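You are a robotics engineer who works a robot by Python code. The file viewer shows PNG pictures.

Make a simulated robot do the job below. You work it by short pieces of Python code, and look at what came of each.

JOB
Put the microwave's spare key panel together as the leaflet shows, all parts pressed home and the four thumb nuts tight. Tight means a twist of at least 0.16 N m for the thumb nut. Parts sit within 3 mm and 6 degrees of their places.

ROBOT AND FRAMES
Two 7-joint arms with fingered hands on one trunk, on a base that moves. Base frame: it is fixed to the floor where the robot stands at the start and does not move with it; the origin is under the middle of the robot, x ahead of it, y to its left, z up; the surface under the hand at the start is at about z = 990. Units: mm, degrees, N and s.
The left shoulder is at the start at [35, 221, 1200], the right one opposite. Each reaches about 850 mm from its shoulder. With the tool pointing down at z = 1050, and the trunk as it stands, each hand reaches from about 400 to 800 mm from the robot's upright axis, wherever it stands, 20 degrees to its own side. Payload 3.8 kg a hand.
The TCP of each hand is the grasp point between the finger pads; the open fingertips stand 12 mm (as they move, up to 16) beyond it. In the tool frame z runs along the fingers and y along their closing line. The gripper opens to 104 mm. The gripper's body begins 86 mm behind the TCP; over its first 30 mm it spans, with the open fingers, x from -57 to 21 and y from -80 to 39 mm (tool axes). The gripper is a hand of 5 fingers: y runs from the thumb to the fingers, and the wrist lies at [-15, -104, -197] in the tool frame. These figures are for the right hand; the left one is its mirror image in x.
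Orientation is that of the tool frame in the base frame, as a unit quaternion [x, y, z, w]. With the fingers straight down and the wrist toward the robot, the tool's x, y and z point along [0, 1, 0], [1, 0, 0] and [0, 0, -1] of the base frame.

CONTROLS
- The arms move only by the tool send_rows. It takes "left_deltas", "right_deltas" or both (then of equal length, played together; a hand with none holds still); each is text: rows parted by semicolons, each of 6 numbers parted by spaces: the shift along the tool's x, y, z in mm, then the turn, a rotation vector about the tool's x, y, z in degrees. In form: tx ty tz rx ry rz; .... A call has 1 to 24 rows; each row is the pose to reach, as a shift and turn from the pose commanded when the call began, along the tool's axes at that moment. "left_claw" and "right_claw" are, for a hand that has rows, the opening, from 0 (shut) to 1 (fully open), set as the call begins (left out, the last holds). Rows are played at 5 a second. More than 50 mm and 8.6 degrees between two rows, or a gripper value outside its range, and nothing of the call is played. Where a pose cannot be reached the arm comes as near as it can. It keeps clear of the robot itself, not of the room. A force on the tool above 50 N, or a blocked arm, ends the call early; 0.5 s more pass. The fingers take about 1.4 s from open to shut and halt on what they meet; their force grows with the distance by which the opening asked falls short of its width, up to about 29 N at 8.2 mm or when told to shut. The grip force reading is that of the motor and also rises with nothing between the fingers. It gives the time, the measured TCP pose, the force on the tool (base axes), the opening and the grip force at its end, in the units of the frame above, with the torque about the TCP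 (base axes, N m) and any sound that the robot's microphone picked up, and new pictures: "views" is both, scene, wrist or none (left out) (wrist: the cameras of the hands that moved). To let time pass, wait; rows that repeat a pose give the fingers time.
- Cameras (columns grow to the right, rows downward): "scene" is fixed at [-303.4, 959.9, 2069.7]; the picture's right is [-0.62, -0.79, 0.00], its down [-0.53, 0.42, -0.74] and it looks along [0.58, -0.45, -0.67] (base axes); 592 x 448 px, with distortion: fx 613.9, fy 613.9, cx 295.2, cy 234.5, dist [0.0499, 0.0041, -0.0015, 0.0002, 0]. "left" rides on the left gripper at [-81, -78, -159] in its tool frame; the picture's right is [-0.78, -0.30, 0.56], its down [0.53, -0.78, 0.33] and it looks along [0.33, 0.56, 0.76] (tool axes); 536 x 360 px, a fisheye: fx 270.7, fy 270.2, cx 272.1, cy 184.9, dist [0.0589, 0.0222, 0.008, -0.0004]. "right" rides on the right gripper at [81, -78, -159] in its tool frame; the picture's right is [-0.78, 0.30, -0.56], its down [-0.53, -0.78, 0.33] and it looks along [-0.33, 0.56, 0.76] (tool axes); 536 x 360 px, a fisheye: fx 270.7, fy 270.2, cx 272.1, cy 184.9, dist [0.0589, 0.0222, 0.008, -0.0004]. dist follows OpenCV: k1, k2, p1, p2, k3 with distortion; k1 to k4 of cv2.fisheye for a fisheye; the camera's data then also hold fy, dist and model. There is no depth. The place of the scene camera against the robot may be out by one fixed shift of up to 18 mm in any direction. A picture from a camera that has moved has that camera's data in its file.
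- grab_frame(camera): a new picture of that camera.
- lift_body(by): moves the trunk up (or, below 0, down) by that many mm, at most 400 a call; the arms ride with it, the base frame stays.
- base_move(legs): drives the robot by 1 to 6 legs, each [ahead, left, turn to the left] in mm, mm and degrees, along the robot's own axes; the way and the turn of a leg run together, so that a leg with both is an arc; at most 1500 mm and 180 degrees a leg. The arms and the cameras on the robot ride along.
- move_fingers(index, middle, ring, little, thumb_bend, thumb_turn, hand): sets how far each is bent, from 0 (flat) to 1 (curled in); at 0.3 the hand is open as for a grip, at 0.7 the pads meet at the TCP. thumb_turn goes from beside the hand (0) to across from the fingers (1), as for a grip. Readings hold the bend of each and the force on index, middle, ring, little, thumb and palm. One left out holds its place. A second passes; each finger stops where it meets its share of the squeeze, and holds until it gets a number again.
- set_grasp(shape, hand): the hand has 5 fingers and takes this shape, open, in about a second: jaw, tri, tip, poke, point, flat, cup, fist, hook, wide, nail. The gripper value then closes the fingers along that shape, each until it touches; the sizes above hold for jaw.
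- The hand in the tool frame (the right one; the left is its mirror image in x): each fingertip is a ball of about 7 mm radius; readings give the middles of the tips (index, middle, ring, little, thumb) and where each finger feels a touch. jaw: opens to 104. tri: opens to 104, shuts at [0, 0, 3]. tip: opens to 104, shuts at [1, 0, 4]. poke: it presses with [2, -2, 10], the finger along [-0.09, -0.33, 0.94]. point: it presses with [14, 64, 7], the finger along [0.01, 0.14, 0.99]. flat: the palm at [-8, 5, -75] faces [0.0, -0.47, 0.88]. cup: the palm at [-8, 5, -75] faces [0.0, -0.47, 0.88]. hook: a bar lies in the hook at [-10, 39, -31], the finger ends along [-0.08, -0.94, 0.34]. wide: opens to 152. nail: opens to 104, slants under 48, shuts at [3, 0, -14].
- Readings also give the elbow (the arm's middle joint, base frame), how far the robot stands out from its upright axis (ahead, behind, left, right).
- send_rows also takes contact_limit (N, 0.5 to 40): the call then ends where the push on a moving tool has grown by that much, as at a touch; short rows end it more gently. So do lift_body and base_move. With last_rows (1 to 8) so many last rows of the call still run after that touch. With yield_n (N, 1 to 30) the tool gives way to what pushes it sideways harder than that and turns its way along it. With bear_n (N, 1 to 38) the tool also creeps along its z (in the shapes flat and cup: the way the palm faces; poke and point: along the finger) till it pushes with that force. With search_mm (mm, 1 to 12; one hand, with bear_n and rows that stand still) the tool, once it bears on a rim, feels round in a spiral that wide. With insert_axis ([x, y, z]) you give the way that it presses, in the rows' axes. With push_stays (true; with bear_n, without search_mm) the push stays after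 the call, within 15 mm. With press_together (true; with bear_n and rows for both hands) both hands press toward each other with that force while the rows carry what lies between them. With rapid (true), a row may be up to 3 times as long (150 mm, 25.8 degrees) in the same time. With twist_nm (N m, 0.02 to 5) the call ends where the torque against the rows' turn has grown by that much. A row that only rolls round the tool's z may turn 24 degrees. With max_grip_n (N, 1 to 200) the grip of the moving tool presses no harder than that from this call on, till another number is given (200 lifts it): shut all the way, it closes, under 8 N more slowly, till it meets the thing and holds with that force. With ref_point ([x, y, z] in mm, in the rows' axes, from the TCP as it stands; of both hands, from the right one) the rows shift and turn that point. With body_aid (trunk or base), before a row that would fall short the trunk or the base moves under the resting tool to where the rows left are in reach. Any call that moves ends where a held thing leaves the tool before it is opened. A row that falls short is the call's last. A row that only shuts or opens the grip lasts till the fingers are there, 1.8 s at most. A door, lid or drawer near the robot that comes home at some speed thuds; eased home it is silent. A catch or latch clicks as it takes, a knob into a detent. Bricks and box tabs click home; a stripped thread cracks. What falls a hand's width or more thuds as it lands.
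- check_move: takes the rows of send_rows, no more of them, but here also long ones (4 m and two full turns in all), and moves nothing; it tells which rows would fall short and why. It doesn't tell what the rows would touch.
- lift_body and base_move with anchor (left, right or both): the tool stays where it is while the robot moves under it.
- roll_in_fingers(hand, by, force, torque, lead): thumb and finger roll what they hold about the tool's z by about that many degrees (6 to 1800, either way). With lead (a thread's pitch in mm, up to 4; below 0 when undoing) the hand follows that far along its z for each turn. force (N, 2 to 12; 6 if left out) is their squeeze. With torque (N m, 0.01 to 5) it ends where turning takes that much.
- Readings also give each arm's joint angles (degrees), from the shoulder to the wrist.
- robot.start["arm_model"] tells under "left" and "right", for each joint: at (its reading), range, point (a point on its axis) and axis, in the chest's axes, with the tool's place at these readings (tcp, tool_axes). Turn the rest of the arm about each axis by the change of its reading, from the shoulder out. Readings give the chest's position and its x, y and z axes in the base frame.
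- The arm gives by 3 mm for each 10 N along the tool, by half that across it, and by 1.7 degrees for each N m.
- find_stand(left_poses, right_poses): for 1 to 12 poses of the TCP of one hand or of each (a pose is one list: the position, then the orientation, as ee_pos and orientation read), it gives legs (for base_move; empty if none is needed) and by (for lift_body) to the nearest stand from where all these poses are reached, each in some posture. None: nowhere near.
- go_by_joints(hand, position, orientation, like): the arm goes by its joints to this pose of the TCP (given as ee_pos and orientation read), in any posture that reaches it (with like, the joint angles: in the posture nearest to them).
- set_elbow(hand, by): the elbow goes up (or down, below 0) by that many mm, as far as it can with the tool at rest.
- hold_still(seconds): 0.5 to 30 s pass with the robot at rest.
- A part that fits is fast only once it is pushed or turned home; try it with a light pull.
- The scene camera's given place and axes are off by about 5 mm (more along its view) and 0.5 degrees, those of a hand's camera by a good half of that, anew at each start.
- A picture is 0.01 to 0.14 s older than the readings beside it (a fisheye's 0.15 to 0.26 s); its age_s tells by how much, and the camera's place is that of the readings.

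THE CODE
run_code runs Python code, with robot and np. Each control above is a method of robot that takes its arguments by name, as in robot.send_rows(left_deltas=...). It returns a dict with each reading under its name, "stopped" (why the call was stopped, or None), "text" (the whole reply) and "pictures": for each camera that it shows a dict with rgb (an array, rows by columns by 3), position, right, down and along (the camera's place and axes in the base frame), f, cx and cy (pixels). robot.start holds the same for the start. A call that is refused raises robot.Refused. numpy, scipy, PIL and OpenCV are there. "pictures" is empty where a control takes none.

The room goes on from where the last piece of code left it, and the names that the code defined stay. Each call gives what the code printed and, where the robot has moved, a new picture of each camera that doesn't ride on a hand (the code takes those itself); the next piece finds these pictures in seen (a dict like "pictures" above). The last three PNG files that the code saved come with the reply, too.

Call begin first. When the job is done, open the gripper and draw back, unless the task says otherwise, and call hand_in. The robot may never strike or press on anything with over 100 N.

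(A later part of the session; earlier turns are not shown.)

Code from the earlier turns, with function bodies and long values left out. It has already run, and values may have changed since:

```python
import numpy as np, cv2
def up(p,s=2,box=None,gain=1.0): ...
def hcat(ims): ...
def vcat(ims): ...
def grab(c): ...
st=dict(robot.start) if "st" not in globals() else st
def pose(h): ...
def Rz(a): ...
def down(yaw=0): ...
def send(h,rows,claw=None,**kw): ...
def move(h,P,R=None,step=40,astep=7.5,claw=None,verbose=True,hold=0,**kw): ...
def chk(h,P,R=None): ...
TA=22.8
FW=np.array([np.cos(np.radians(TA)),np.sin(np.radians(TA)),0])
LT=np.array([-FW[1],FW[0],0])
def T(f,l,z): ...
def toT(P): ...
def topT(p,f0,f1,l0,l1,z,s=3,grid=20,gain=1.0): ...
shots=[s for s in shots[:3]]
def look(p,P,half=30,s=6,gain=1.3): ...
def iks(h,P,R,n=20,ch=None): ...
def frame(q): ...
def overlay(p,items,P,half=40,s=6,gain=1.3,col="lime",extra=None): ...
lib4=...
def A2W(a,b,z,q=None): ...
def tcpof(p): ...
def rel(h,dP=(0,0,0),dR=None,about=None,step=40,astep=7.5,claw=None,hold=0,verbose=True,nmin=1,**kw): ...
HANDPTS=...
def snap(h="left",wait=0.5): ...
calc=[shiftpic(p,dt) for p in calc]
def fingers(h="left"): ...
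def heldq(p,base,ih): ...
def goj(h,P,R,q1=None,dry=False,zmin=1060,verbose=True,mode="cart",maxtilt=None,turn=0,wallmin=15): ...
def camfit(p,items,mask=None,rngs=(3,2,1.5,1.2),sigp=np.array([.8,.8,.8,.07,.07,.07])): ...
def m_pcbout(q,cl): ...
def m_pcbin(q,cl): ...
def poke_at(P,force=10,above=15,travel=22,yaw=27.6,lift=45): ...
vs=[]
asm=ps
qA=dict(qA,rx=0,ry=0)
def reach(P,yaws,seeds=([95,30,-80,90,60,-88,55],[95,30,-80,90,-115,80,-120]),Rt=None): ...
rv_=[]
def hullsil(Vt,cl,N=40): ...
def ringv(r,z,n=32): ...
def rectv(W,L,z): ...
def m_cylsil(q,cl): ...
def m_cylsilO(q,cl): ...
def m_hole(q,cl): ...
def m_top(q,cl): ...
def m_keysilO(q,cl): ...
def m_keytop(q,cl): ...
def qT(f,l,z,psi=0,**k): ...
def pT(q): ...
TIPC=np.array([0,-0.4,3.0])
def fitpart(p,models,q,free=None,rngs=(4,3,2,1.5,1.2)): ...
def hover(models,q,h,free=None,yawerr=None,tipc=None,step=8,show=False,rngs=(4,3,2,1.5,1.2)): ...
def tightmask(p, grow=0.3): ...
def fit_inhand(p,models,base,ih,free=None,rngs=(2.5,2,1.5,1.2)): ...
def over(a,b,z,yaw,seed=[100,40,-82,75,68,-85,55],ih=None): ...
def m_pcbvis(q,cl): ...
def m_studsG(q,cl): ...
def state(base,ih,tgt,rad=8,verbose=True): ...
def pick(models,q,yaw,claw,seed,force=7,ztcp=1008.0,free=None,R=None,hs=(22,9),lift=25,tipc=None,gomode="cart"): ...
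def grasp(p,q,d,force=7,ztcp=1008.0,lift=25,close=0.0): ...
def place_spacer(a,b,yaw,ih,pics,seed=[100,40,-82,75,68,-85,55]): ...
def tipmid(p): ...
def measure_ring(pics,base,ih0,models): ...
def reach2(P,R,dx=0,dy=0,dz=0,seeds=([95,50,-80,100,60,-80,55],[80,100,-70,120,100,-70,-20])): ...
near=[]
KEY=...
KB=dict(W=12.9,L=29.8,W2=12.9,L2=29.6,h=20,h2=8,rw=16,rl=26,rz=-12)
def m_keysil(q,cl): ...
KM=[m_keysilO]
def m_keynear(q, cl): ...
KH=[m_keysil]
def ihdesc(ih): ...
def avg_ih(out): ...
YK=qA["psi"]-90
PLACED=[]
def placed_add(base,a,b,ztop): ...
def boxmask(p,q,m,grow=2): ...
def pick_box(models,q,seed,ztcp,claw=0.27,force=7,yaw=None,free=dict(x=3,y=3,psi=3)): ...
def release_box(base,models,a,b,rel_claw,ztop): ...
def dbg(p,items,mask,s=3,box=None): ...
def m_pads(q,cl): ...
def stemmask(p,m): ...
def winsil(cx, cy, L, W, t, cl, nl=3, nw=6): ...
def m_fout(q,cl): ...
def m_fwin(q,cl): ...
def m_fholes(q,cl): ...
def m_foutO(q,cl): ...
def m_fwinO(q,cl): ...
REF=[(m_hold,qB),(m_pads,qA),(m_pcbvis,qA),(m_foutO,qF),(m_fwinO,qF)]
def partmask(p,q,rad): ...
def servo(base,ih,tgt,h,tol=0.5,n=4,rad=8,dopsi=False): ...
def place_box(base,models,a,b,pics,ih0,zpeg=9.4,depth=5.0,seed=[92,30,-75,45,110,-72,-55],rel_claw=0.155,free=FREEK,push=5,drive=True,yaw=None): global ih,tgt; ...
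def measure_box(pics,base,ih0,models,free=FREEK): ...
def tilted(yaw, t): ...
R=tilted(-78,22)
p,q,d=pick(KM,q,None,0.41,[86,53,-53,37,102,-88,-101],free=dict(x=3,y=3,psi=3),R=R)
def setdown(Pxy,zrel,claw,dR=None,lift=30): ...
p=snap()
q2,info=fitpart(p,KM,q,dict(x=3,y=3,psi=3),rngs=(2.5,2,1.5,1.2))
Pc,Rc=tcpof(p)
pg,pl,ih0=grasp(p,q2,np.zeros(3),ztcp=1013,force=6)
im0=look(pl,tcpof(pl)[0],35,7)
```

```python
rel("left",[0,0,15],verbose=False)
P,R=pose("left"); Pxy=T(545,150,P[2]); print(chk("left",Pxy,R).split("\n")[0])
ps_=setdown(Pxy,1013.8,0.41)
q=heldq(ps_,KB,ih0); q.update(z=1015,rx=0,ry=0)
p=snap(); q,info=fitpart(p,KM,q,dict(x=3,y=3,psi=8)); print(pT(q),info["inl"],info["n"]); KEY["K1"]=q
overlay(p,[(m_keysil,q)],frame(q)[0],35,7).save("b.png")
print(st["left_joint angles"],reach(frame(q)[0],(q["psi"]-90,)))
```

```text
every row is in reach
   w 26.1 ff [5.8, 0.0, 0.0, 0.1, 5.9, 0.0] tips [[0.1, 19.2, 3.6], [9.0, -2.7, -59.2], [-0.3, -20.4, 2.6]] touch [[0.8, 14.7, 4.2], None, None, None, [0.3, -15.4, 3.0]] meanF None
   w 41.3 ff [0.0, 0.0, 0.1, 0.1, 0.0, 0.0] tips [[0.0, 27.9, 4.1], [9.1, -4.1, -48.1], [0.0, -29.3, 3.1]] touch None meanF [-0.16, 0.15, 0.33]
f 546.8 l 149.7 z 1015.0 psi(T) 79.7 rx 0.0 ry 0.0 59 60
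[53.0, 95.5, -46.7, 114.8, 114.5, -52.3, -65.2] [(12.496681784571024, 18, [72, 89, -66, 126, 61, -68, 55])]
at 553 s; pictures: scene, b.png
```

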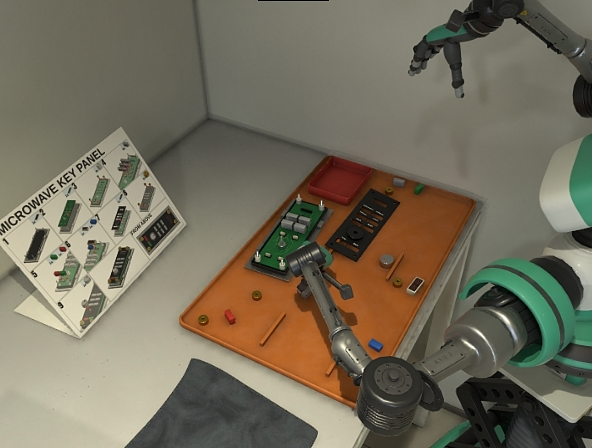

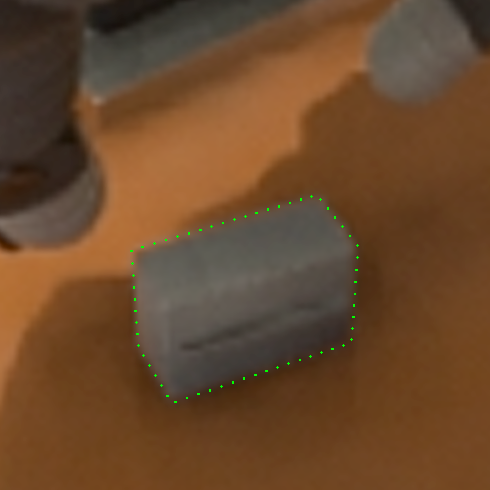

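```python
rel("left",[0,0,30],verbose=False)
pg,pl,ih0=pick_box(KM,KEY["K1"],[85,85,-75,124,68,-70,55],1014.8)
ok=place_box(KB,KH,-14,17.5,[pg,pl],ih0,rel_claw=0.145)
```

```text
goj q1 [ 88.  88. -73. 125.  68. -75.  51.] margin 19 n 3 wall/elbow/lowest [ 443.  116. 1054.] tilt 22 jump 52
left p [ 446.2  348.6 1065.2] z [ 0.  0. -1.] yaw 12.5 F [-0.4, -0.1, -0.5] M [-0.01, -0.05, 0.01] w 27.1 gf 0.1 ff [0.0, 0.0, 0.0, 0.0, 0.0, 0.0] | stop: None
   q [61.3, 87.6, -45.3, 125.3, 67.3, -75.9, 50.8]
  part f 546.4 l 149.4 z 1015.0 psi(T) 78.7 rx 0.0 ry 0.0 inl 44 / 48 pinch off [-0.1 -0.2 29.3]
  part f 548.2 l 149.3 z 1015.0 psi(T) 80.0 rx 0.0 ry 0.0 inl 31 / 33 pinch off [-1.1 -1.6 11.8]
   w 5.5 ff [7.3, 0.0, 0.1, 0.1, 6.9, 0.0] tips [[-0.6, 7.8, 5.3], [8.8, -3.0, -56.9], [0.6, -15.6, 3.1]] touch [[-1.3, 4.6, 4.3], None, None, None, [0.0, -9.9, 4.2]] meanF [0.24, -0.38, 0.88]
  grasp z 1015.3 ih0 (array([-0.65, -1.1 ,  0.26]), array([  0.15,   0.08, -90.25])) w 5.4 [6.9, 0.0, 0.1, 0.1, 6.8, 0.1]
goj q1 [ 96.  39. -75.  46. 110. -81. -56.] margin 34 n 3 wall/elbow/lowest [ 327.   87. 1061.] tilt 3 jump 53
left p [ 632.7  282.8 1079.5] z [-0.  0. -1.] yaw -62.3 F [0.3, -0.5, -0.2] M [0.02, -0.04, 0.02] w 5.4 gf 6.8 ff [6.9, 0.1, 0.1, 0.1, 7.1, 0.0] | stop: None
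   q [92.7, 38.6, -68.5, 46.9, 104.9, -82.3, -54.9]
  inhand (array([-0.91, -3.25,  0.35]), array([0.2, 0.8, 0.9])) 37 41
  inhand (array([-1.  , -3.34,  0.32]), array([0.4, 0.8, 1.6])) 36 42
  inhand (array([-0.91, -3.58,  0.32]), array([0.2, 0.5, 1.3])) 37 43
  err a,b,z [-2.21 -0.05 34.89] psi -1.0 rx 0.7 ry -0.5 | cam [-0.2 -0.6  0.5] 384 / 416 F [0.26, 0.02, -0.08]
  err a,b,z [ 1.49  0.26 15.19] psi -0.0 rx 0.7 ry -0.4 | cam [ 1.2 -0.3  0.6] 354 / 392 F [-0.36, -0.04, -0.08]
  err a,b,z [ 1.44  0.3  15.34] psi -0.1 rx 0.7 ry -0.4 | cam [ 1.1 -0.3  0.7] 349 / 387 F [0.19, -0.29, 0.09]
  err a,b,z [-0.85  0.45  2.36] psi -0.0 rx 0.7 ry -0.5 | cam [ 0.6 -0.4 -0.4] 321 / 358 F [0.23, 0.11, -0.5]
  err a,b,z [-0.37 -0.13  1.81] psi -0.0 rx 0.7 ry -0.4 | cam [ 0.5 -1.1 -0. ] 322 / 356 F [-0.15, -0.46, 0.04]
   SOUND: ['heard: snap']
left p [ 633.2  281.8 1037.5] z [-0.  0. -1.] yaw -61.1 F [0.7, 0.6, 1.8] M [-0.04, 0.0, -0.05] w 5.4 gf 7.0 ff [7.1, 0.0, 0.0, 0.1, 6.9, 0.1] | stop: stopped in row 15 (left hand): the force on the tool changed by as much as was asked; the commanded pose now lies on the row's line, as far along as the tool got
  err a,b,z [-0.29  0.32 -7.16] psi -0.0 rx 0.8 ry -0.5 | cam [ 0.4 -0.5  0.3] 306 / 336 F [1.05, 0.99, 1.99]
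   w 5.4 ff [7.1, 0.1, 0.0, 0.1, 7.1, 0.0] tips [[-1.6, 7.8, 4.6], [7.2, -2.2, -58.5], [-1.1, -14.7, 3.2]] touch [[-2.6, 2.9, 4.4], None, None, None, [-0.8, -9.3, 3.4]] meanF [1.05, 0.99, 1.99]
  err a,b,z [-0.16  0.5  -8.  ] psi -0.1 rx 0.6 ry -0.5 | cam [ 1.  -1.   0.2] 307 / 337 F [0.75, 0.88, 6.27]
   w 5.5 ff [8.1, 0.1, 0.1, 0.0, 8.0, 0.0] tips [[-1.6, 7.8, 4.6], [7.2, -2.2, -58.5], [-1.1, -14.7, 3.2]] touch [[-2.5, 4.2, 6.2], None, None, None, [-1.3, -10.2, 2.7]] meanF [0.75, 0.88, 6.27]
   w 13.7 ff [3.0, 0.1, 0.0, 0.1, 0.1, 0.0] tips [[-1.7, 11.2, 4.4], [7.2, -2.2, -58.5], [-0.4, -17.1, 3.3]] touch [[-1.9, 19.8, 1.6], None, None, None, None] meanF [-0.39, 0.4, 1.16]
  seated: {'x': 630.85, 'y': 282.81, 'z': 1037.51, 'psi': 27.17, 'rx': 0, 'ry': 0} 51 52
snap True ok True
at 593 s; pictures: scene, a.png
```

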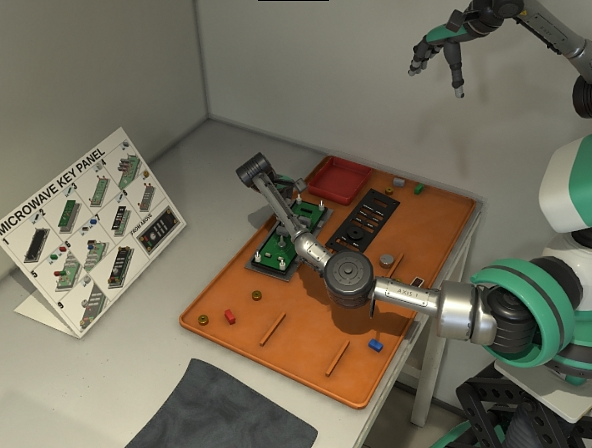

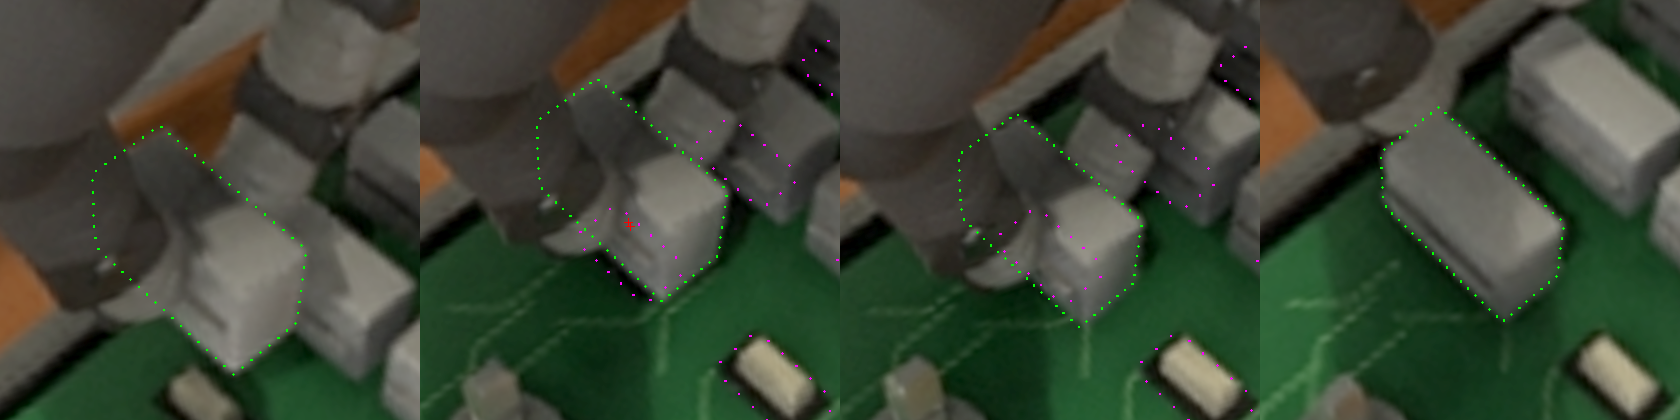

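```python
pk=[p for p in shots[-12:]][-1]
Pc0=T(1185,-380,995)
cands=[rv_[0],rv_[2],calc[9],calc[10],calc[11],pk]
ims=[]
for p in cands:
    im=look(p,Pc0,90,1.5,gain=1.5); ims.append(im)
hcat(ims).save("a.png")
hcat([topT(p,280,600,-410,-300,995,s=3,gain=1.6) for p in (rv_[0],rv_[1],rv_[2],near[2])]).save("b.png")
```

```text
at 593 s; pictures: a.png, b.png
```

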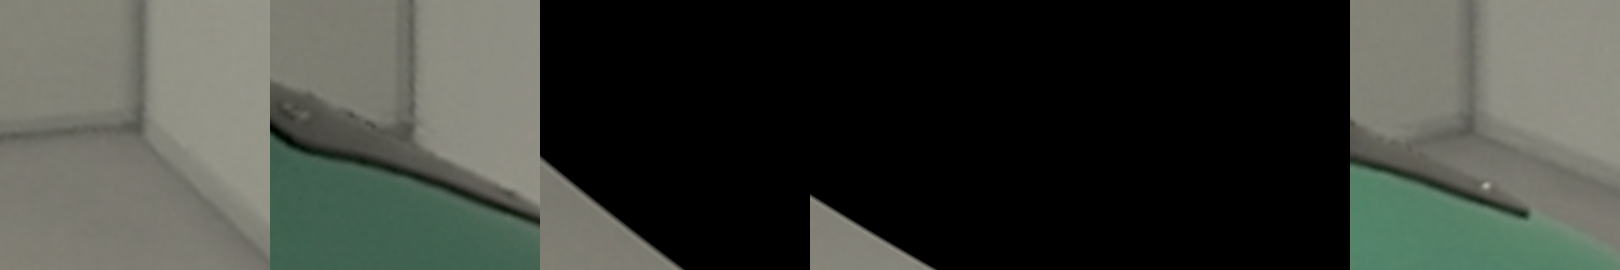

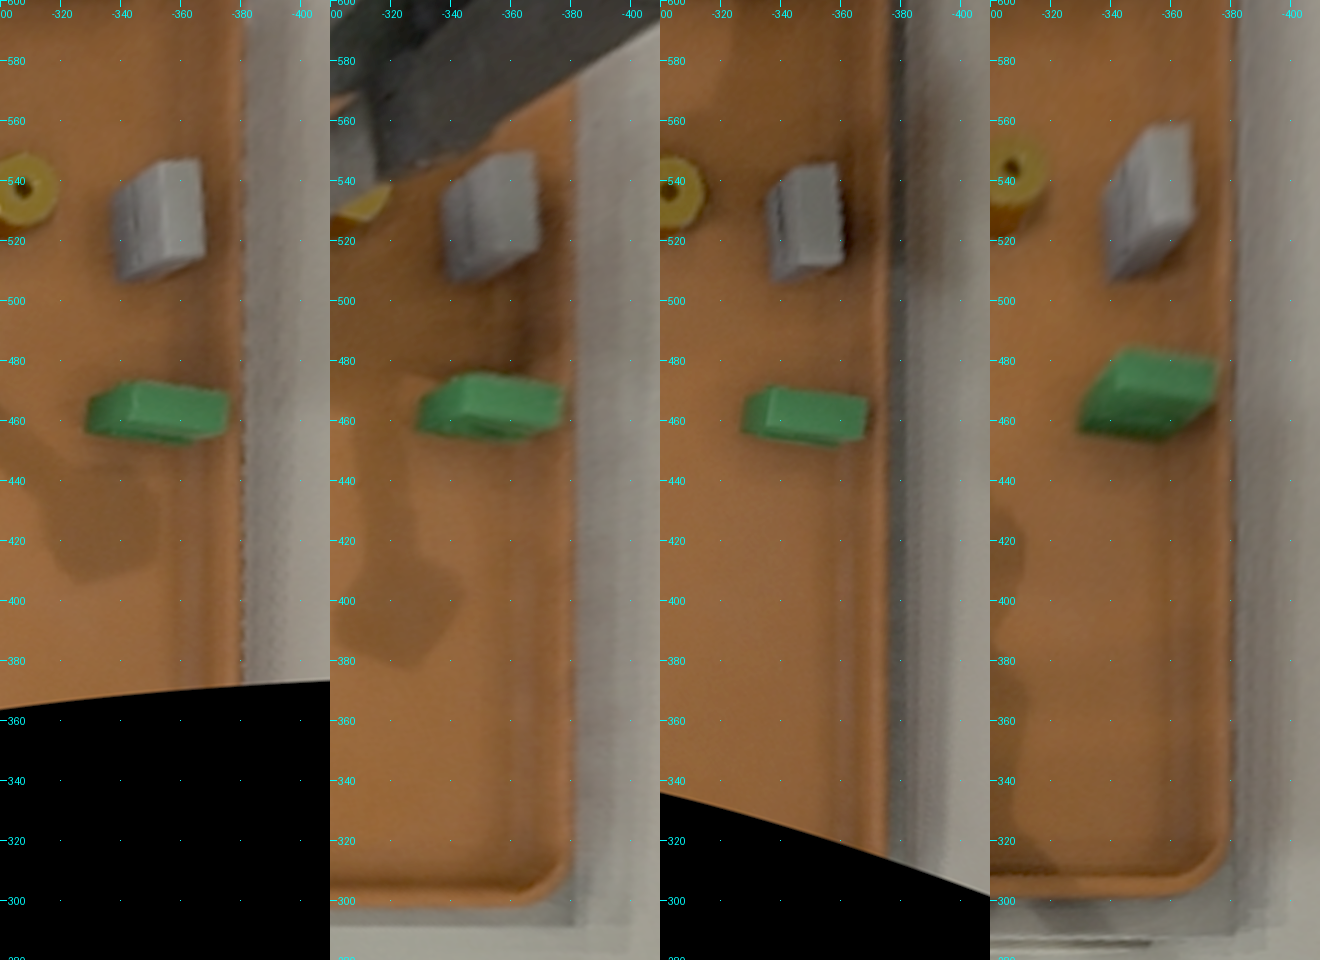

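```python
q=KEY["K5"]; R=tilted(18,-26); P=frame(q)[0]
HP=np.vstack([HANDPTS["left"][[0,2,4,5,7,9,10,11]],[15,-104,-197],[-30,-104,-197]])
print(toT(P+HP@R.T).round())
sd=([100,15,-85,90,70,-70,70],[110,10,-100,90,-110,70,-110])
print(reach2(P,R,seeds=sd),reach2(P+[0,0,50],R,seeds=sd),reach2(frame(KEY["green"])[0],tilted(16,-26),seeds=sd),reach2(T(430,-240,1014),R,seeds=sd))
for o in iks("left",P,R,n=16): print(o[0].round(),round(o[1]),toT(o[2]).round())
```

```text
[[ 521. -349. 1005.]
 [ 520. -357. 1043.]
 [ 590. -363. 1043.]
 [ 454. -339. 1015.]
 [ 455. -321. 1106.]
 [ 442. -362. 1204.]
 [ 422. -340. 1212.]
 [ 461. -352. 1183.]
 [ 426. -236. 1185.]
 [ 423. -276. 1205.]]
(30, [83, 7, -78, 74, 40, -70, 96]) (30, [90, 7, -79, 74, 47, -72, 95]) (31, [83, 8, -81, 85, 39, -75, 103]) (31, [83, 27, -82, 113, 39, -82, 112])
[ 102.    7. -103.   74. -121.   58.  -72.] 30 [ 385.   87. 1237.]
[ 74.   4. -65.  74.  29. -75.  88.] 27 [ 367.   80. 1113.]
[ 62.  -5. -47.  74.  13. -80.  76.] 18 [ 330.   56. 1066.]
at 593 s; pictures: none, as the robot has not moved
```

```python
rel("left",[0,0,15],verbose=False)
send("left",[[0]*6],claw=0.39)
goj("left",T(520,-200,1085),down(10),q1=[100,25,-85,100,60,-85,75])
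goj("left",T(521,-275,1070),R,q1=[92,15,-82,90,48,-75,100],zmin=1035)
move("left",T(521,-344,1060),R,step=10,contact_limit=3)
p,q,d=hover(KM,KEY["K5"],20,dict(x=3,y=3,psi=3)); rel("left",d,step=4,contact_limit=3)
p,q,d=hover(KM,q,9,dict(x=3,y=3,psi=3),rngs=(2.5,2,1.5,1.2))
overlay(p,[(m_keysil,q)],frame(q)[0],70,6).save("a.png"); print(st["left_joint angles"])
up(grab("scene"),4,(330,130,490,250)).save("b.png")
```

```text
goj q1 [101.  22. -86.  91.  60. -89.  77.] margin 26 n 3 wall/elbow/lowest [  98.  106. 1074.] tilt 3 jump 55
left p [ 558.    17.2 1084.8] z [ 0. -0. -1.] yaw 10.2 F [-0.9, -0.1, 0.0] M [0.0, -0.03, 0.02] w 38.9 gf 0.0 ff [0.0, 0.1, 0.1, 0.0, 0.1, 0.0] | stop: None
   q [98.2, 21.8, -81.9, 91.3, 56.9, -91.3, 76.2]
goj q1 [ 91.  21. -81.  91.  50. -74.  98.] margin 41 n 1 wall/elbow/lowest [  89.  101. 1060.] tilt 26 jump 22
left p [ 587.   -52.3 1070.6] z [ 0.14 -0.42 -0.9 ] yaw 18.0 F [-0.1, -0.3, -0.6] M [0.0, 0.0, 0.0] w 38.9 gf 0.0 ff [0.0, 0.0, 0.1, 0.1, 0.0, 0.0] | stop: None
   q [88.4, 20.9, -76.9, 91.2, 47.6, -75.9, 96.6]
left p [ 612.9 -113.  1059.1] z [ 0.13 -0.42 -0.9 ] yaw 17.9 F [0.9, -0.4, -0.2] M [-0.01, -0.01, 0.0] w 38.9 gf 0.1 ff [0.1, 0.1, 0.1, 0.1, 0.0, 0.1] | stop: None
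  part f 521.1 l -342.4 z 1015.0 psi(T) 4.4 rx 0.0 ry 0.0 inl 8 / 10 pinch off [-0.3 -1.7 22.6]
left p [ 612.9 -113.8 1036.3] z [ 0.14 -0.42 -0.9 ] yaw 18.0 F [0.8, -0.3, 0.6] M [0.01, 0.01, -0.03] w 38.9 gf 0.1 ff [0.1, 0.1, 0.1, 0.0, 0.1, 0.0] | stop: None
  part f 520.8 l -343.2 z 1015.0 psi(T) 5.5 rx 0.0 ry 0.0 inl 12 / 16 pinch off [ 0.2 -1.  10.8]
[87.4, 7.7, -79.9, 74.8, 44.4, -70.7, 96.6]
at 606 s; pictures: scene, a.png, b.png
```

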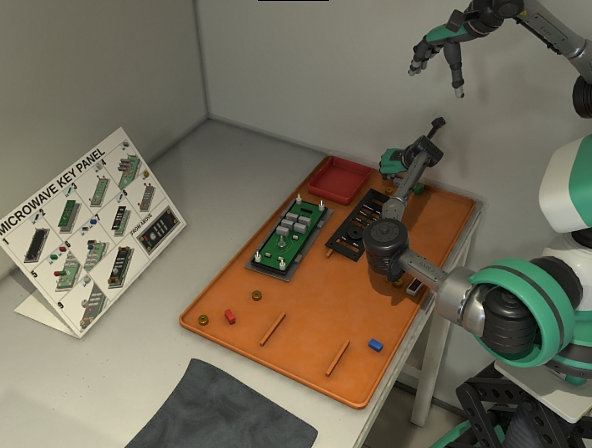

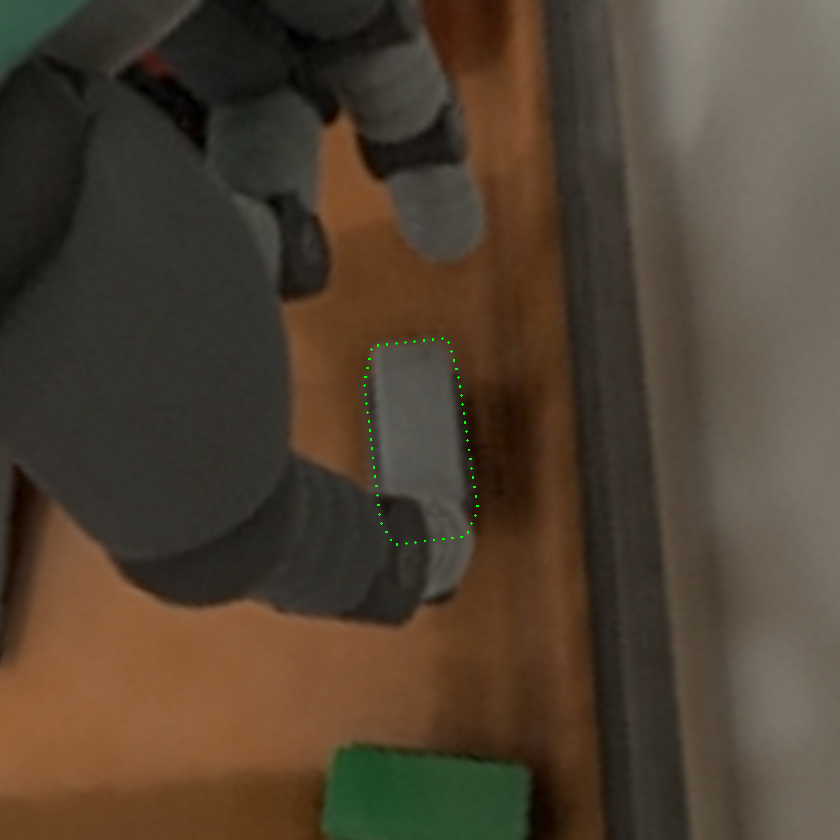

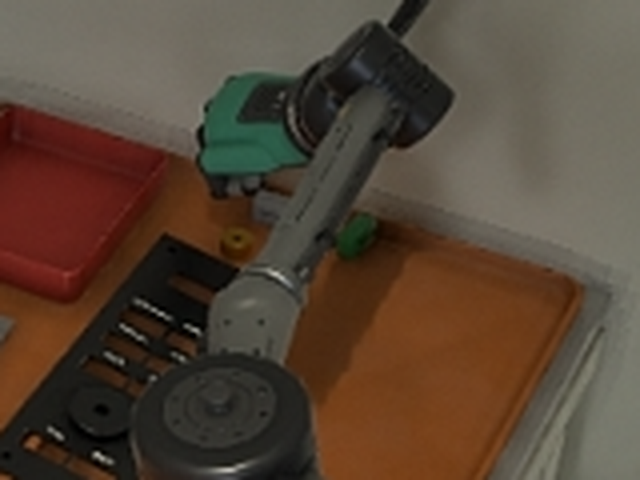

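```python
q=dict(q,psi=TA+3.5)
pg,pl,ih0=grasp(p,q,d,ztcp=1013.2,force=6)
im0=look(pl,tcpof(pl)[0],35,7); im0.save("a.png")
assert min(st["left_finger forces"][0],st["left_finger forces"][4])>1.5
rel("left",[0,0,15],verbose=False)
Pxy=T(410,-235,0)
ps_=setdown(Pxy,1013.2,0.41)
q=heldq(ps_,KB,ih0); q.update(z=1015,rx=0,ry=0)
rel("left",[0,0,25],verbose=False)
p=snap(); q,info=fitpart(p,KM,q,dict(x=3,y=3,psi=8)); print(pT(q),info["inl"],info["n"]); KEY["K5"]=q
hcat([im0,overlay(p,[(m_keysil,q)],frame(q)[0],35,7)]).save("a.png")
```

```text
w 24.0 ff [6.0, 0.0, 0.0, 0.1, 6.1, 0.0] tips [[0.4, 21.6, 4.0], [8.1, -3.2, -57.1], [0.5, -20.3, 2.6]] touch [[-0.9, 15.8, 4.5], None, None, None, [-0.4, -14.1, 2.8]] meanF [-0.19, 0.14, -0.34]
  grasp z 1011.5 ih0 (array([-3.01, -1.13, -2.42]), array([-1.94, 26.14, -8.1 ])) w 24.0 [5.9, 0.1, 0.0, 0.0, 6.0, 0.0]
left p [ 469.7  -55.4 1010.2] z [ 0.13 -0.42 -0.9 ] yaw 18.1 F [-0.1, -0.3, 2.6] M [-0.02, -0.03, 0.0] w 24.0 gf 6.1 ff [6.0, 0.0, 0.1, 0.1, 6.4, 0.0] | stop: stopped in row 12 (left hand): the force on the tool changed by as much as was asked; the commanded pose now lies on the row's line, as far along as the tool got
   w 24.0 ff [6.0, 0.0, 0.1, 0.1, 6.4, 0.0] tips [[0.1, 20.0, 3.9], [7.7, -2.2, -57.8], [0.2, -20.7, 2.7]] touch [[-0.9, 15.9, 4.0], None, None, None, [0.8, -14.2, 3.6]] meanF None
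   w 40.3 ff [0.1, 0.1, 0.0, 0.0, 0.0, 0.0] tips [[-0.2, 27.6, 4.1], [8.1, -2.3, -46.8], [-0.1, -29.7, 2.9]] touch None meanF [0.0, -0.01, 0.41]
f 411.2 l -235.6 z 1015.0 psi(T) 4.0 rx 0.0 ry 0.0 13 17
at 626 s; pictures: scene, a.png
```

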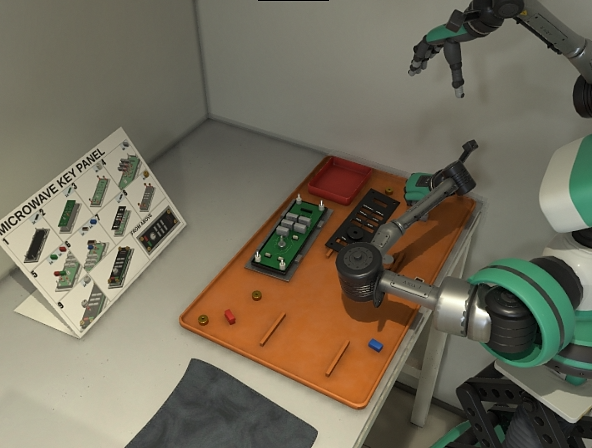

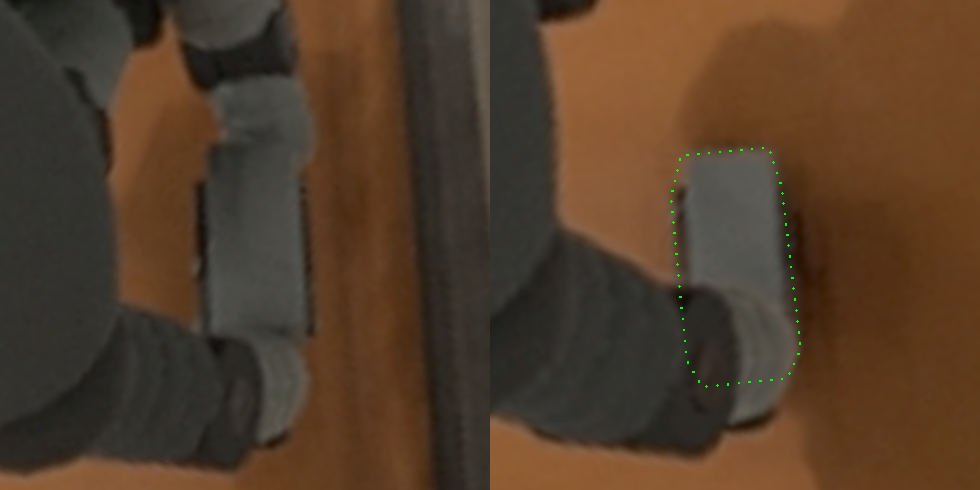

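```python
def ch_gr(a): return a[...,1:2]-a[...,:1]
def m_keysilGR(q,cl): return m_keysil(q,cl)
m_keysilGR.chan=ch_gr
q=KEY["green"]; R=tilted(16.4,-26)
send("left",[[0]*6],claw=0.27)
move("left",T(460,-290,1065),R,step=25,verbose=False)
move("left",T(460,-342,1058),R,step=10,contact_limit=3)
p,q,d=hover([m_keysilGR],q,20,dict(x=3,y=3,psi=3)); rel("left",d,step=4,contact_limit=3,verbose=False)
p,q,d=hover([m_keysilGR],q,9,dict(x=3,y=3,psi=3),rngs=(2.5,2,1.5,1.2))
im=overlay(p,[(m_keysil,q)],frame(q)[0],35,7); im.save("a.png")
pg,pl,ih0=grasp(p,q,d+1.5*LT,ztcp=1014,force=6)
im0=look(pl,tcpof(pl)[0],35,7); hcat([im,im0]).save("a.png")
assert min(st["left_finger forces"][0],st["left_finger forces"][4])>1.5
rel("left",[0,0,20],verbose=False)
ps_=setdown(T(420,-150,0),tcpof(pg)[0][2],0.27)
q=heldq(ps_,KB,ih0); q.update(z=1015,rx=0,ry=0)
rel("left",[0,0,30],verbose=False)
p=snap(); q,info=fitpart(p,[m_keysilGR],q,dict(x=3,y=3,psi=8)); print(pT(q),info["inl"],info["n"]); KEY["green"]=q
hcat([im,im0,overlay(p,[(m_keysil,q)],frame(q)[0],35,7)]).save("a.png")
```

```text
left p [ 560.7 -138.7 1060. ] z [ 0.12 -0.42 -0.9 ] yaw 16.4 F [-0.2, -0.4, 0.1] M [0.03, -0.01, 0.04] w 29.6 gf 0.0 ff [0.0, 0.1, 0.0, 0.0, 0.0, 0.0] | stop: None
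  part f 459.4 l -343.6 z 1015.0 psi(T) 82.9 rx 0.0 ry 0.0 inl 12 / 13 pinch off [ 3.5 -0.9 22.8]
  part f 459.8 l -342.9 z 1015.0 psi(T) 83.4 rx 0.0 ry 0.0 inl 18 / 20 pinch off [-1.7  1.1  9.7]
   w 11.7 ff [4.8, 0.0, 0.0, 0.0, 4.9, 0.0] tips [[-1.0, 11.5, 4.1], [7.8, -2.7, -56.6], [-0.5, -11.9, 3.5]] touch [[0.6, 6.7, 3.8], None, None, None, [0.0, -5.6, 3.3]] meanF [-0.04, -0.07, -0.23]
  grasp z 1014.7 ih0 (array([-5.33,  0.11,  2.3 ]), array([-20.61,  20.72, -87.93])) w 11.7 [4.8, 0.0, 0.1, 0.0, 4.7, 0.1]
left p [ 444.2   24.  1013.5] z [ 0.13 -0.43 -0.9 ] yaw 16.3 F [0.8, 0.2, 1.7] M [0.04, -0.01, 0.0] w 11.6 gf 6.0 ff [5.5, 0.1, 0.2, 0.0, 5.1, 0.0] | stop: stopped in row 11 (left hand): the force on the tool changed by as much as was asked; the commanded pose now lies on the row's line, as far along as the tool got
   w 11.6 ff [5.5, 0.1, 0.2, 0.0, 5.1, 0.0] tips [[-1.0, 11.5, 4.1], [7.2, -2.1, -58.4], [-0.3, -11.9, 3.1]] touch [[-0.5, 6.9, 3.1], None, None, None, [-0.6, -6.3, 3.0]] meanF None
   w 30.2 ff [0.1, 0.0, 0.0, 0.1, 0.0, 0.0] tips [[-0.5, 22.2, 4.4], [9.3, -4.7, -50.2], [-0.2, -22.3, 2.7]] touch None meanF [0.09, -0.3, 0.66]
f 419.1 l -155.9 z 1015.0 psi(T) 80.5 rx 0.0 ry 0.0 25 27
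at 654 s; pictures: scene, a.png
```

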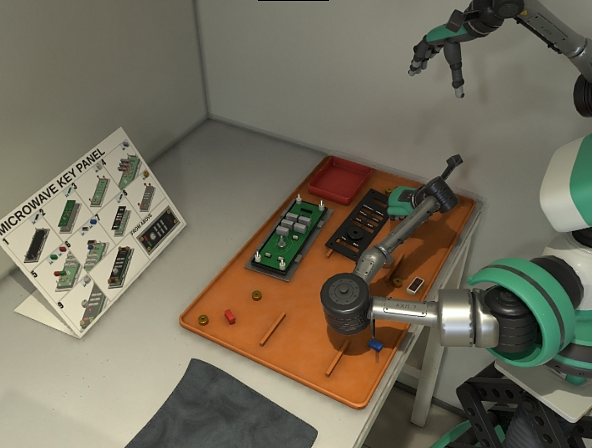

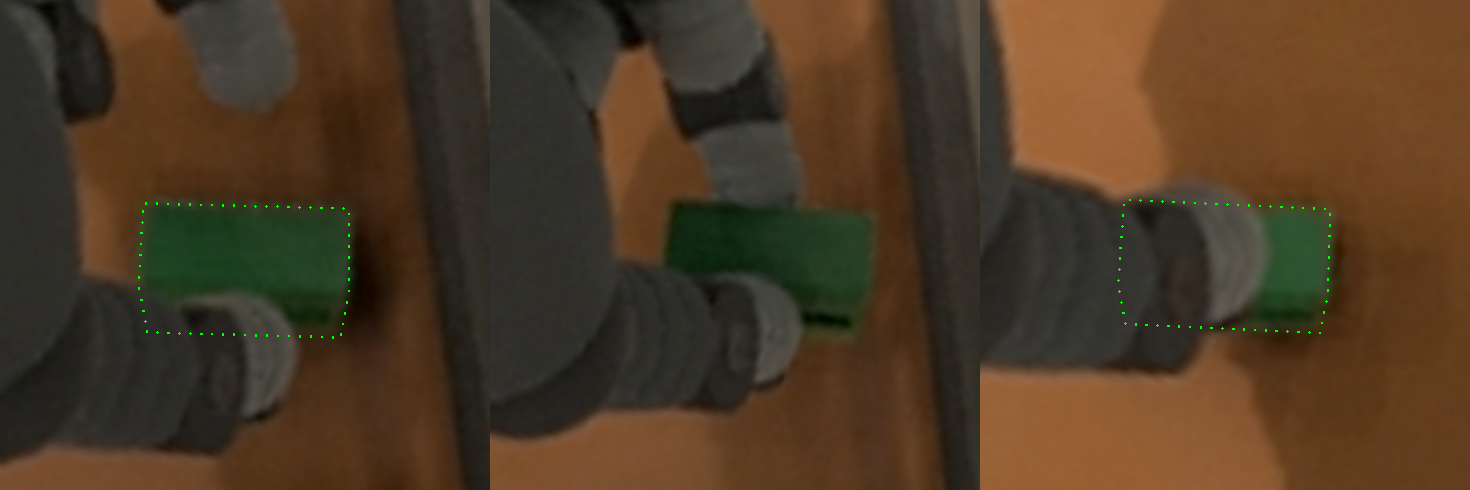

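```python
pg,pl,ih0=pick_box(KM,KEY["K5"],[85,27,-70,97,83,-70,5],1014.8)
ok=place_box(KB,KH,-14,-17.5,[pg,pl],ih0,rel_claw=0.14)
```

```text
goj q1 [ 86.  26. -71.  99.  80. -69.   7.] margin 45 n 2 wall/elbow/lowest [  76.   70. 1056.] tilt 26 jump 53
left p [ 471.7  -57.3 1068.9] z [-0.  0. -1.] yaw -63.2 F [0.4, 0.2, 1.0] M [-0.03, 0.01, -0.01] w 31.5 gf 0.1 ff [0.1, 0.1, 0.0, 0.0, 0.0, 0.0] | stop: None
   q [84.7, 25.8, -69.4, 98.7, 79.1, -70.5, 6.8]
  part f 411.7 l -235.4 z 1015.0 psi(T) 1.6 rx 0.0 ry 0.0 inl 50 / 54 pinch off [ 0.4 -0.5 28.7]
  part f 411.1 l -234.7 z 1015.0 psi(T) 1.4 rx 0.0 ry 0.0 inl 38 / 40 pinch off [ 0.5  0.1 11.7]
   w 9.6 ff [4.3, 0.1, 0.1, 0.0, 4.7, 0.0] tips [[-1.0, 11.0, 4.6], [9.1, -3.1, -55.1], [-0.3, -13.3, 3.7]] touch [[-0.6, 7.3, 6.3], None, None, None, [0.6, -8.2, 3.6]] meanF [0.12, 0.0, 1.12]
  grasp z 1014.8 ih0 (array([-0.19, -0.77, -0.17]), array([ -0.16,   0.05, -87.3 ])) w 8.9 [5.8, 0.0, 0.1, 0.1, 6.0, 0.1]
goj q1 [ 94.  48. -75.  64. 110. -77. -48.] margin 38 n 2 wall/elbow/lowest [  73.   84. 1062.] tilt 4 jump 50
left p [ 600.9  265.4 1078.7] z [-0. -0. -1.] yaw -62.6 F [-0.3, 0.5, -1.0] M [0.01, -0.01, -0.01] w 9.0 gf 7.3 ff [6.0, 0.0, 0.0, 0.0, 5.9, 0.1] | stop: None
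   q [91.6, 46.6, -71.6, 62.8, 107.9, -78.3, -47.8]
  inhand (array([ 0.1 , -0.44, -0.21]), array([-0.1,  0.4,  2.5])) 40 42
  inhand (array([-0.66, -0.82, -0.14]), array([-0. ,  0.2,  2.5])) 40 42
  inhand (array([-0.79, -0.83, -0.04]), array([-0.5, -0.4,  2.1])) 37 40
  err a,b,z [ 0.87  0.31 35.21] psi -2.6 rx -0.2 ry 0.1 | cam [0.8 0.3 0.7] 388 / 402 F [0.45, 0.17, 0.08]
  err a,b,z [-0.24 -0.38 15.75] psi 0.1 rx -0.3 ry 0.1 | cam [ 0.6 -0.   0.3] 351 / 383 F [0.09, -0.17, -0.26]
  err a,b,z [-0.22 -0.37 15.85] psi 0.1 rx -0.3 ry 0.1 | cam [ 0.7 -0.1  0.3] 352 / 376 F [0.22, 0.09, -0.07]
  err a,b,z [-1.17 -0.11  2.07] psi 0.1 rx -0.2 ry 0.2 | cam [ 0.2 -0.3  0.1] 335 / 358 F [-0.38, -0.12, -0.22]
  err a,b,z [-0.12  0.67  1.57] psi 0.1 rx -0.3 ry 0.1 | cam [1.5 0.  1.3] 315 / 349 F [-0.09, 0.1, 0.06]
  err a,b,z [0.18 0.06 1.1 ] psi 0.1 rx -0.3 ry 0.2 | cam [ 1.1 -0.7 -0.1] 315 / 351 F [-0.02, 0.05, -0.09]
   SOUND: ['heard: snap']
left p [ 600.2  266.2 1036.6] z [-0.  0. -1.] yaw -60.0 F [-0.7, 0.4, 1.5] M [-0.04, 0.01, 0.04] w 9.7 gf 7.1 ff [6.8, 0.0, 0.0, 0.1, 7.4, 0.1] | stop: stopped in row 14 (left hand): the force on the tool changed by as much as was asked; the commanded pose now lies on the row's line, as far along as the tool got
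  err a,b,z [ 0.36 -0.41 -7.78] psi 0.1 rx -0.3 ry 0.1 | cam [0.9 0.1 1. ] 310 / 338 F [-1.14, 0.36, 1.37]
   w 9.7 ff [6.7, 0.1, 0.0, 0.0, 7.6, 0.0] tips [[-1.0, 10.7, 3.2], [8.6, -2.2, -59.0], [-1.0, -12.7, 3.0]] touch [[-1.1, 6.3, 3.7], None, None, None, [-0.9, -8.4, 4.2]] meanF [-1.14, 0.36, 1.37]
left p [ 600.3  265.7 1036.9] z [-0. -0. -1.] yaw -60.0 F [-1.6, 1.6, 1.2] M [0.01, 0.05, 0.01] w 7.9 gf 7.4 ff [6.1, 0.1, 0.0, 0.0, 7.6, 0.1] | stop: stopped in row 8 (left hand): the force on the tool changed by as much as was asked; the commanded pose now lies on the row's line, as far along as the tool got
  err a,b,z [ 0.83 -0.55 -7.48] psi 0.1 rx -0.3 ry 0.1 | cam [1.1 0.1 1.1] 319 / 342 F [-1.53, 1.97, 1.98]
   w 7.9 ff [6.2, 0.1, 0.1, 0.0, 7.9, 0.1] tips [[-1.2, 9.2, 4.1], [8.6, -2.2, -59.0], [0.3, -14.4, 2.1]] touch [[-0.8, 6.2, 5.4], None, None, None, [0.2, -7.9, 4.5]] meanF [-1.53, 1.97, 1.98]
   w 14.3 ff [1.2, 0.0, 0.0, 0.0, 0.1, 0.1] tips [[-1.2, 12.3, 3.0], [8.6, -2.2, -59.0], [-0.8, -16.4, 3.4]] touch [[-0.3, 20.8, 2.2], None, None, None, None] meanF [-0.48, 0.73, -0.02]
  seated: {'x': 599.84, 'y': 266.63, 'z': 1037.83, 'psi': 28.63, 'rx': 0, 'ry': 0} 48 49
snap True ok True
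at 689 s; pictures: scene, a.png
```

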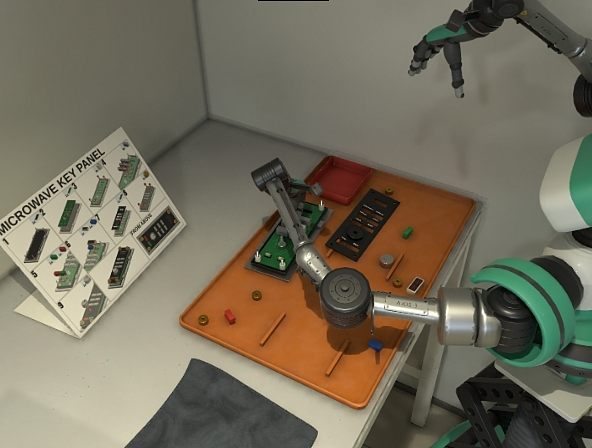

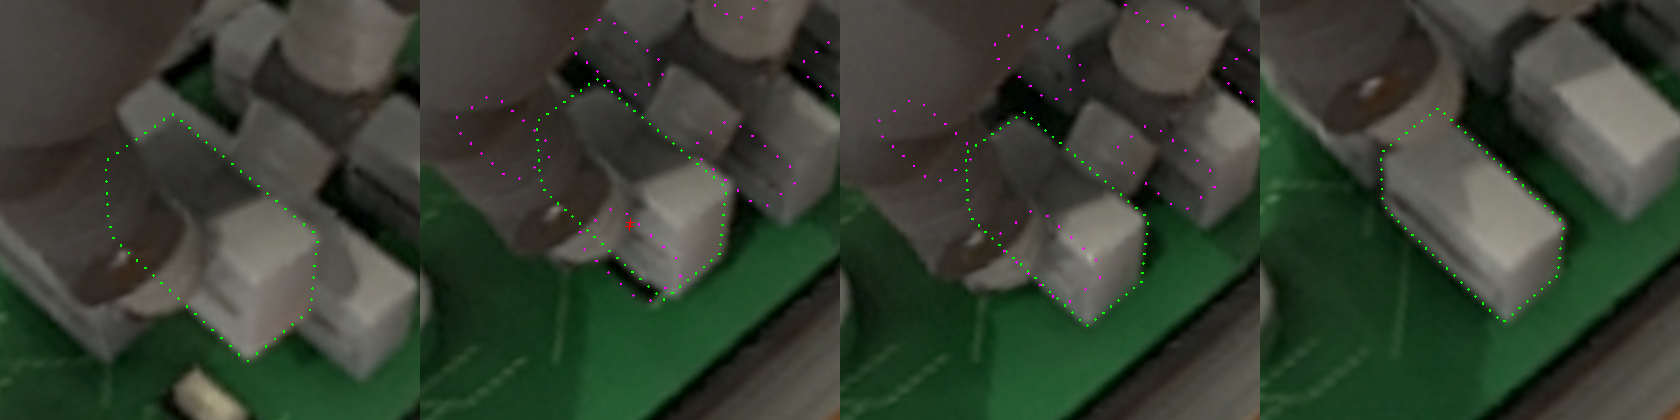

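```python
sh=[]
for P,y in [(A2W(-40,-30,1085),-62),(A2W(-100,-20,1080),10),(A2W(-130,50,1080),27),(A2W(-60,70,1080),-30)]:
    goj("left",P,down(y),q1=[95,55,-78,75,90,-75,(-45 if y<-20 else 45)],verbose=False); p=snap()
    m_=p["mask"].copy()
    for k in PLACED: boxmask(p,k,m_)
    pc,inf=camfit(p,REF,stemmask(p,m_)); sh.append(pc)
Pq=A2W(-55,0,1040,qA)
def ruler(p,a,b,zs,P,half,s,gain=1.4): return overlay(p,[],P,half,s,gain,extra=[A2W(a,b,z,qA) for z in zs])
vcat([hcat([ruler(p,-55,0,[1025,1030,1035,1040,1045,1050,1055],Pq,22,9) for p in sh]),hcat([ruler(p,-55,0,[1030,1050],Pq,22,9) for p in [asm[0],asm[2],asm[3],vs[2]]])]).save("a.png")
for p in sh: print((frame(qA)[1].T@(p["position"]-Pq)).round())
```

```text
Traceback (most recent call last):
  File "code89", line 7, in <module>
    pc,inf=camfit(p,REF,stemmask(p,m_)); sh.append(pc)
           ~~~~~~^^^^^^^^^^^^^^^^^^^^^^
  File "code35", line 9, in camfit
    _,ps,info=fit([(m,q,{}) for m,q in items],[pp],rngs=rngs,camfree=True,sigp=sigp)
              ~~~^^^^^^^^^^^^^^^^^^^^^^^^^^^^^^^^^^^^^^^^^^^^^^^^^^^^^^^^^^^^^^^^^^^
ValueError: operands could not be broadcast together with shapes (42,2) (54,2)
at 699 s; pictures: scene
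```

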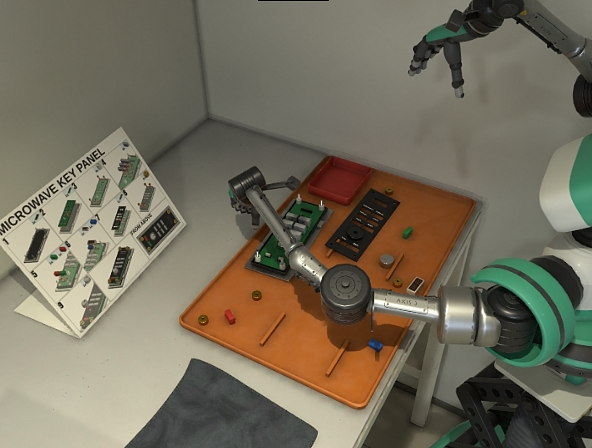

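```python
lib4=lib4.replace('''def worldE(model,q,p):
    o,R=frame(q); E=model(q,R.T@(p["position"]-o))''','''def worldE(model,q,p,cl=None):
    o,R=frame(q); E=model(q,R.T@(p["position"]-o) if cl is None else cl)''')
lib4=lib4.replace('''        def raw(x):''','''        cls={(i,j):frame(qs[i])[1].T@(ps[j]["position"]-frame(qs[i])[0]) for i,j in pairs}
        def raw(x):''').replace("worldE(items[i][0],qs[i],ps[j])[0])-t)","worldE(items[i][0],qs[i],ps[j],cls[i,j])[0])-t)")
exec(lib4); open("lib4.py","w").write(lib4)
def locate(p):
    m_=p["mask"].copy()
    for k in PLACED: boxmask(p,k,m_)
    return camfit(p,REF,stemmask(p,m_))[0]
sh.append(locate(p))
Pq=A2W(-55,0,1040,qA)
def ruler(p,a,b,zs,P,half,s,gain=1.4): return overlay(p,[],P,half,s,gain,extra=[A2W(a,b,z,qA) for z in zs])
vcat([hcat([ruler(p,-55,0,[1025,1030,1035,1040,1045,1050,1055],Pq,22,9) for p in sh]),hcat([ruler(p,-55,0,[1030,1050],Pq,22,9) for p in [asm[0],asm[2],asm[3],vs[1]]])]).save("a.png")
for p in sh+[asm[0],asm[2],asm[3]]: print((frame(qA)[1].T@(p["position"]-Pq)).round())
```

```text
[ -70. -114.  207.]
[  11. -127.  201.]
[  9. -37. 201.]
[-32. -48. 201.]
[ 70. -68. 208.]
[ -21. -142.  210.]
[  9. -10. 204.]
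at 699 s; pictures: a.png
```

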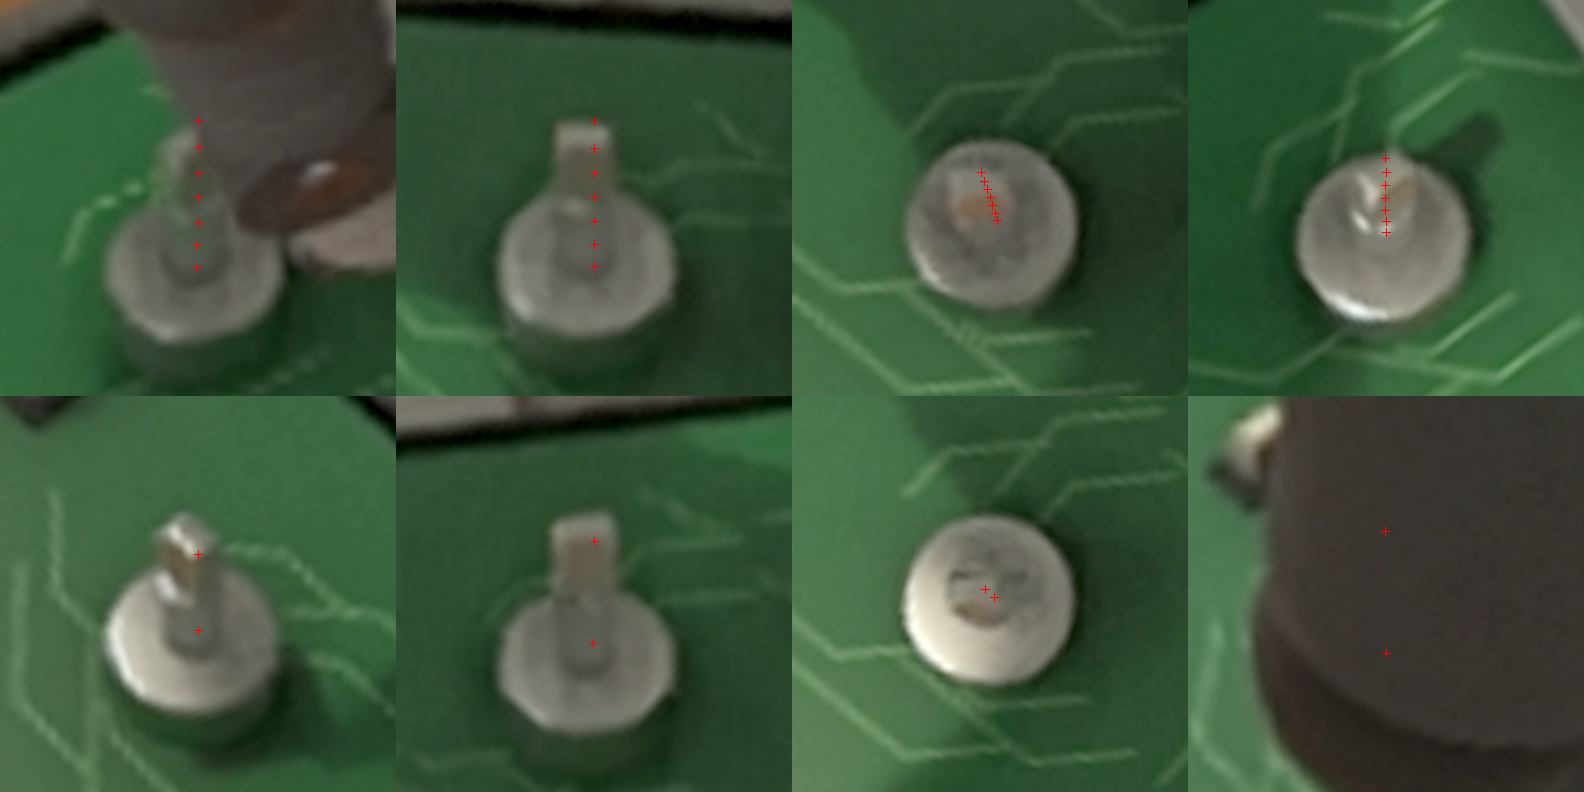

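```python
pg,pl,ih0=pick_box([m_keysilGR],KEY["green"],[105,28,-95,115,60,-90,100],1014.5)
p=snap(); ihg=measure_box([pg,pl,p],KB,ih0,KH)
over(-99,-17.5,1085,YK,ih=ihg,seed=[90,60,-72,65,112,-80,-55])
p2=snap(); measure_box([p2],KB,ih0,KH)
hcat([overlay(p_,[(m_keysil,heldq(p_,KB,ihg))],tcpof(p_)[0]-[0,0,5],30,8) for p_ in (p,p2)]).save("a.png")
```

```text
goj q1 [108.  28. -92. 115.  66. -95.  99.] margin 20 n 3 wall/elbow/lowest [ 136.  112. 1057.] tilt 3 jump 54
left p [ 447.2   18.8 1068.2] z [-0.  0. -1.] yaw 13.2 F [-0.5, -0.2, -0.3] M [0.02, -0.01, -0.02] w 25.3 gf 0.1 ff [0.0, 0.0, 0.0, 0.0, 0.0, 0.1] | stop: None
   q [108.6, 27.9, -93.3, 115.3, 66.2, -93.9, 99.0]
  part f 419.4 l -154.7 z 1015.0 psi(T) 81.9 rx 0.0 ry 0.0 inl 23 / 39 pinch off [ 0.3 -2.2 28.7]
  part f 419.0 l -155.0 z 1015.0 psi(T) 82.1 rx 0.0 ry 0.0 inl 24 / 25 pinch off [ 0.1  0.2 13.3]
   w 6.8 ff [5.8, 0.0, 0.0, 0.0, 5.6, 0.1] tips [[-1.0, 10.6, 4.4], [8.9, -2.6, -53.8], [-0.1, -12.8, 3.0]] touch [[-0.8, 7.1, 6.6], None, None, None, [-0.3, -8.3, 5.6]] meanF [0.04, -0.17, 2.39]
  grasp z 1014.4 ih0 (array([-0.18,  0.25, -0.61]), array([  0.05,  -0.07, -91.66])) w 6.7 [4.8, 0.0, 0.0, 0.0, 4.8, 0.0]
  inhand (array([-0.96, -1.25, -0.49]), array([-0.5, -0.5, -0.2])) 30 35
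  inhand (array([-0.23, -1.24, -0.55]), array([-1.5, -0.2, -0.3])) 34 39
  inhand (array([-0.42, -1.18, -0.5 ]), array([-1.3, -0.4,  0. ])) 35 40
goj q1 [ 91.  58. -72.  68. 112. -81. -53.] margin 34 n 3 wall/elbow/lowest [ 139.  115. 1070.] tilt 4 jump 52
left p [ 561.4  341.5 1086. ] z [ 0.  0. -1.] yaw -62.3 F [-0.6, -1.0, -0.3] M [-0.06, -0.03, -0.01] w 7.5 gf 6.7 ff [7.2, 0.1, 0.0, 0.0, 7.3, 0.1] | stop: None
   q [89.6, 57.7, -68.5, 67.8, 110.3, -82.2, -52.6]
  inhand (array([-1.33, -1.44, -0.6 ]), array([-1. , -0.8, -2.6])) 38 41
at 721 s; pictures: scene, a.png
```

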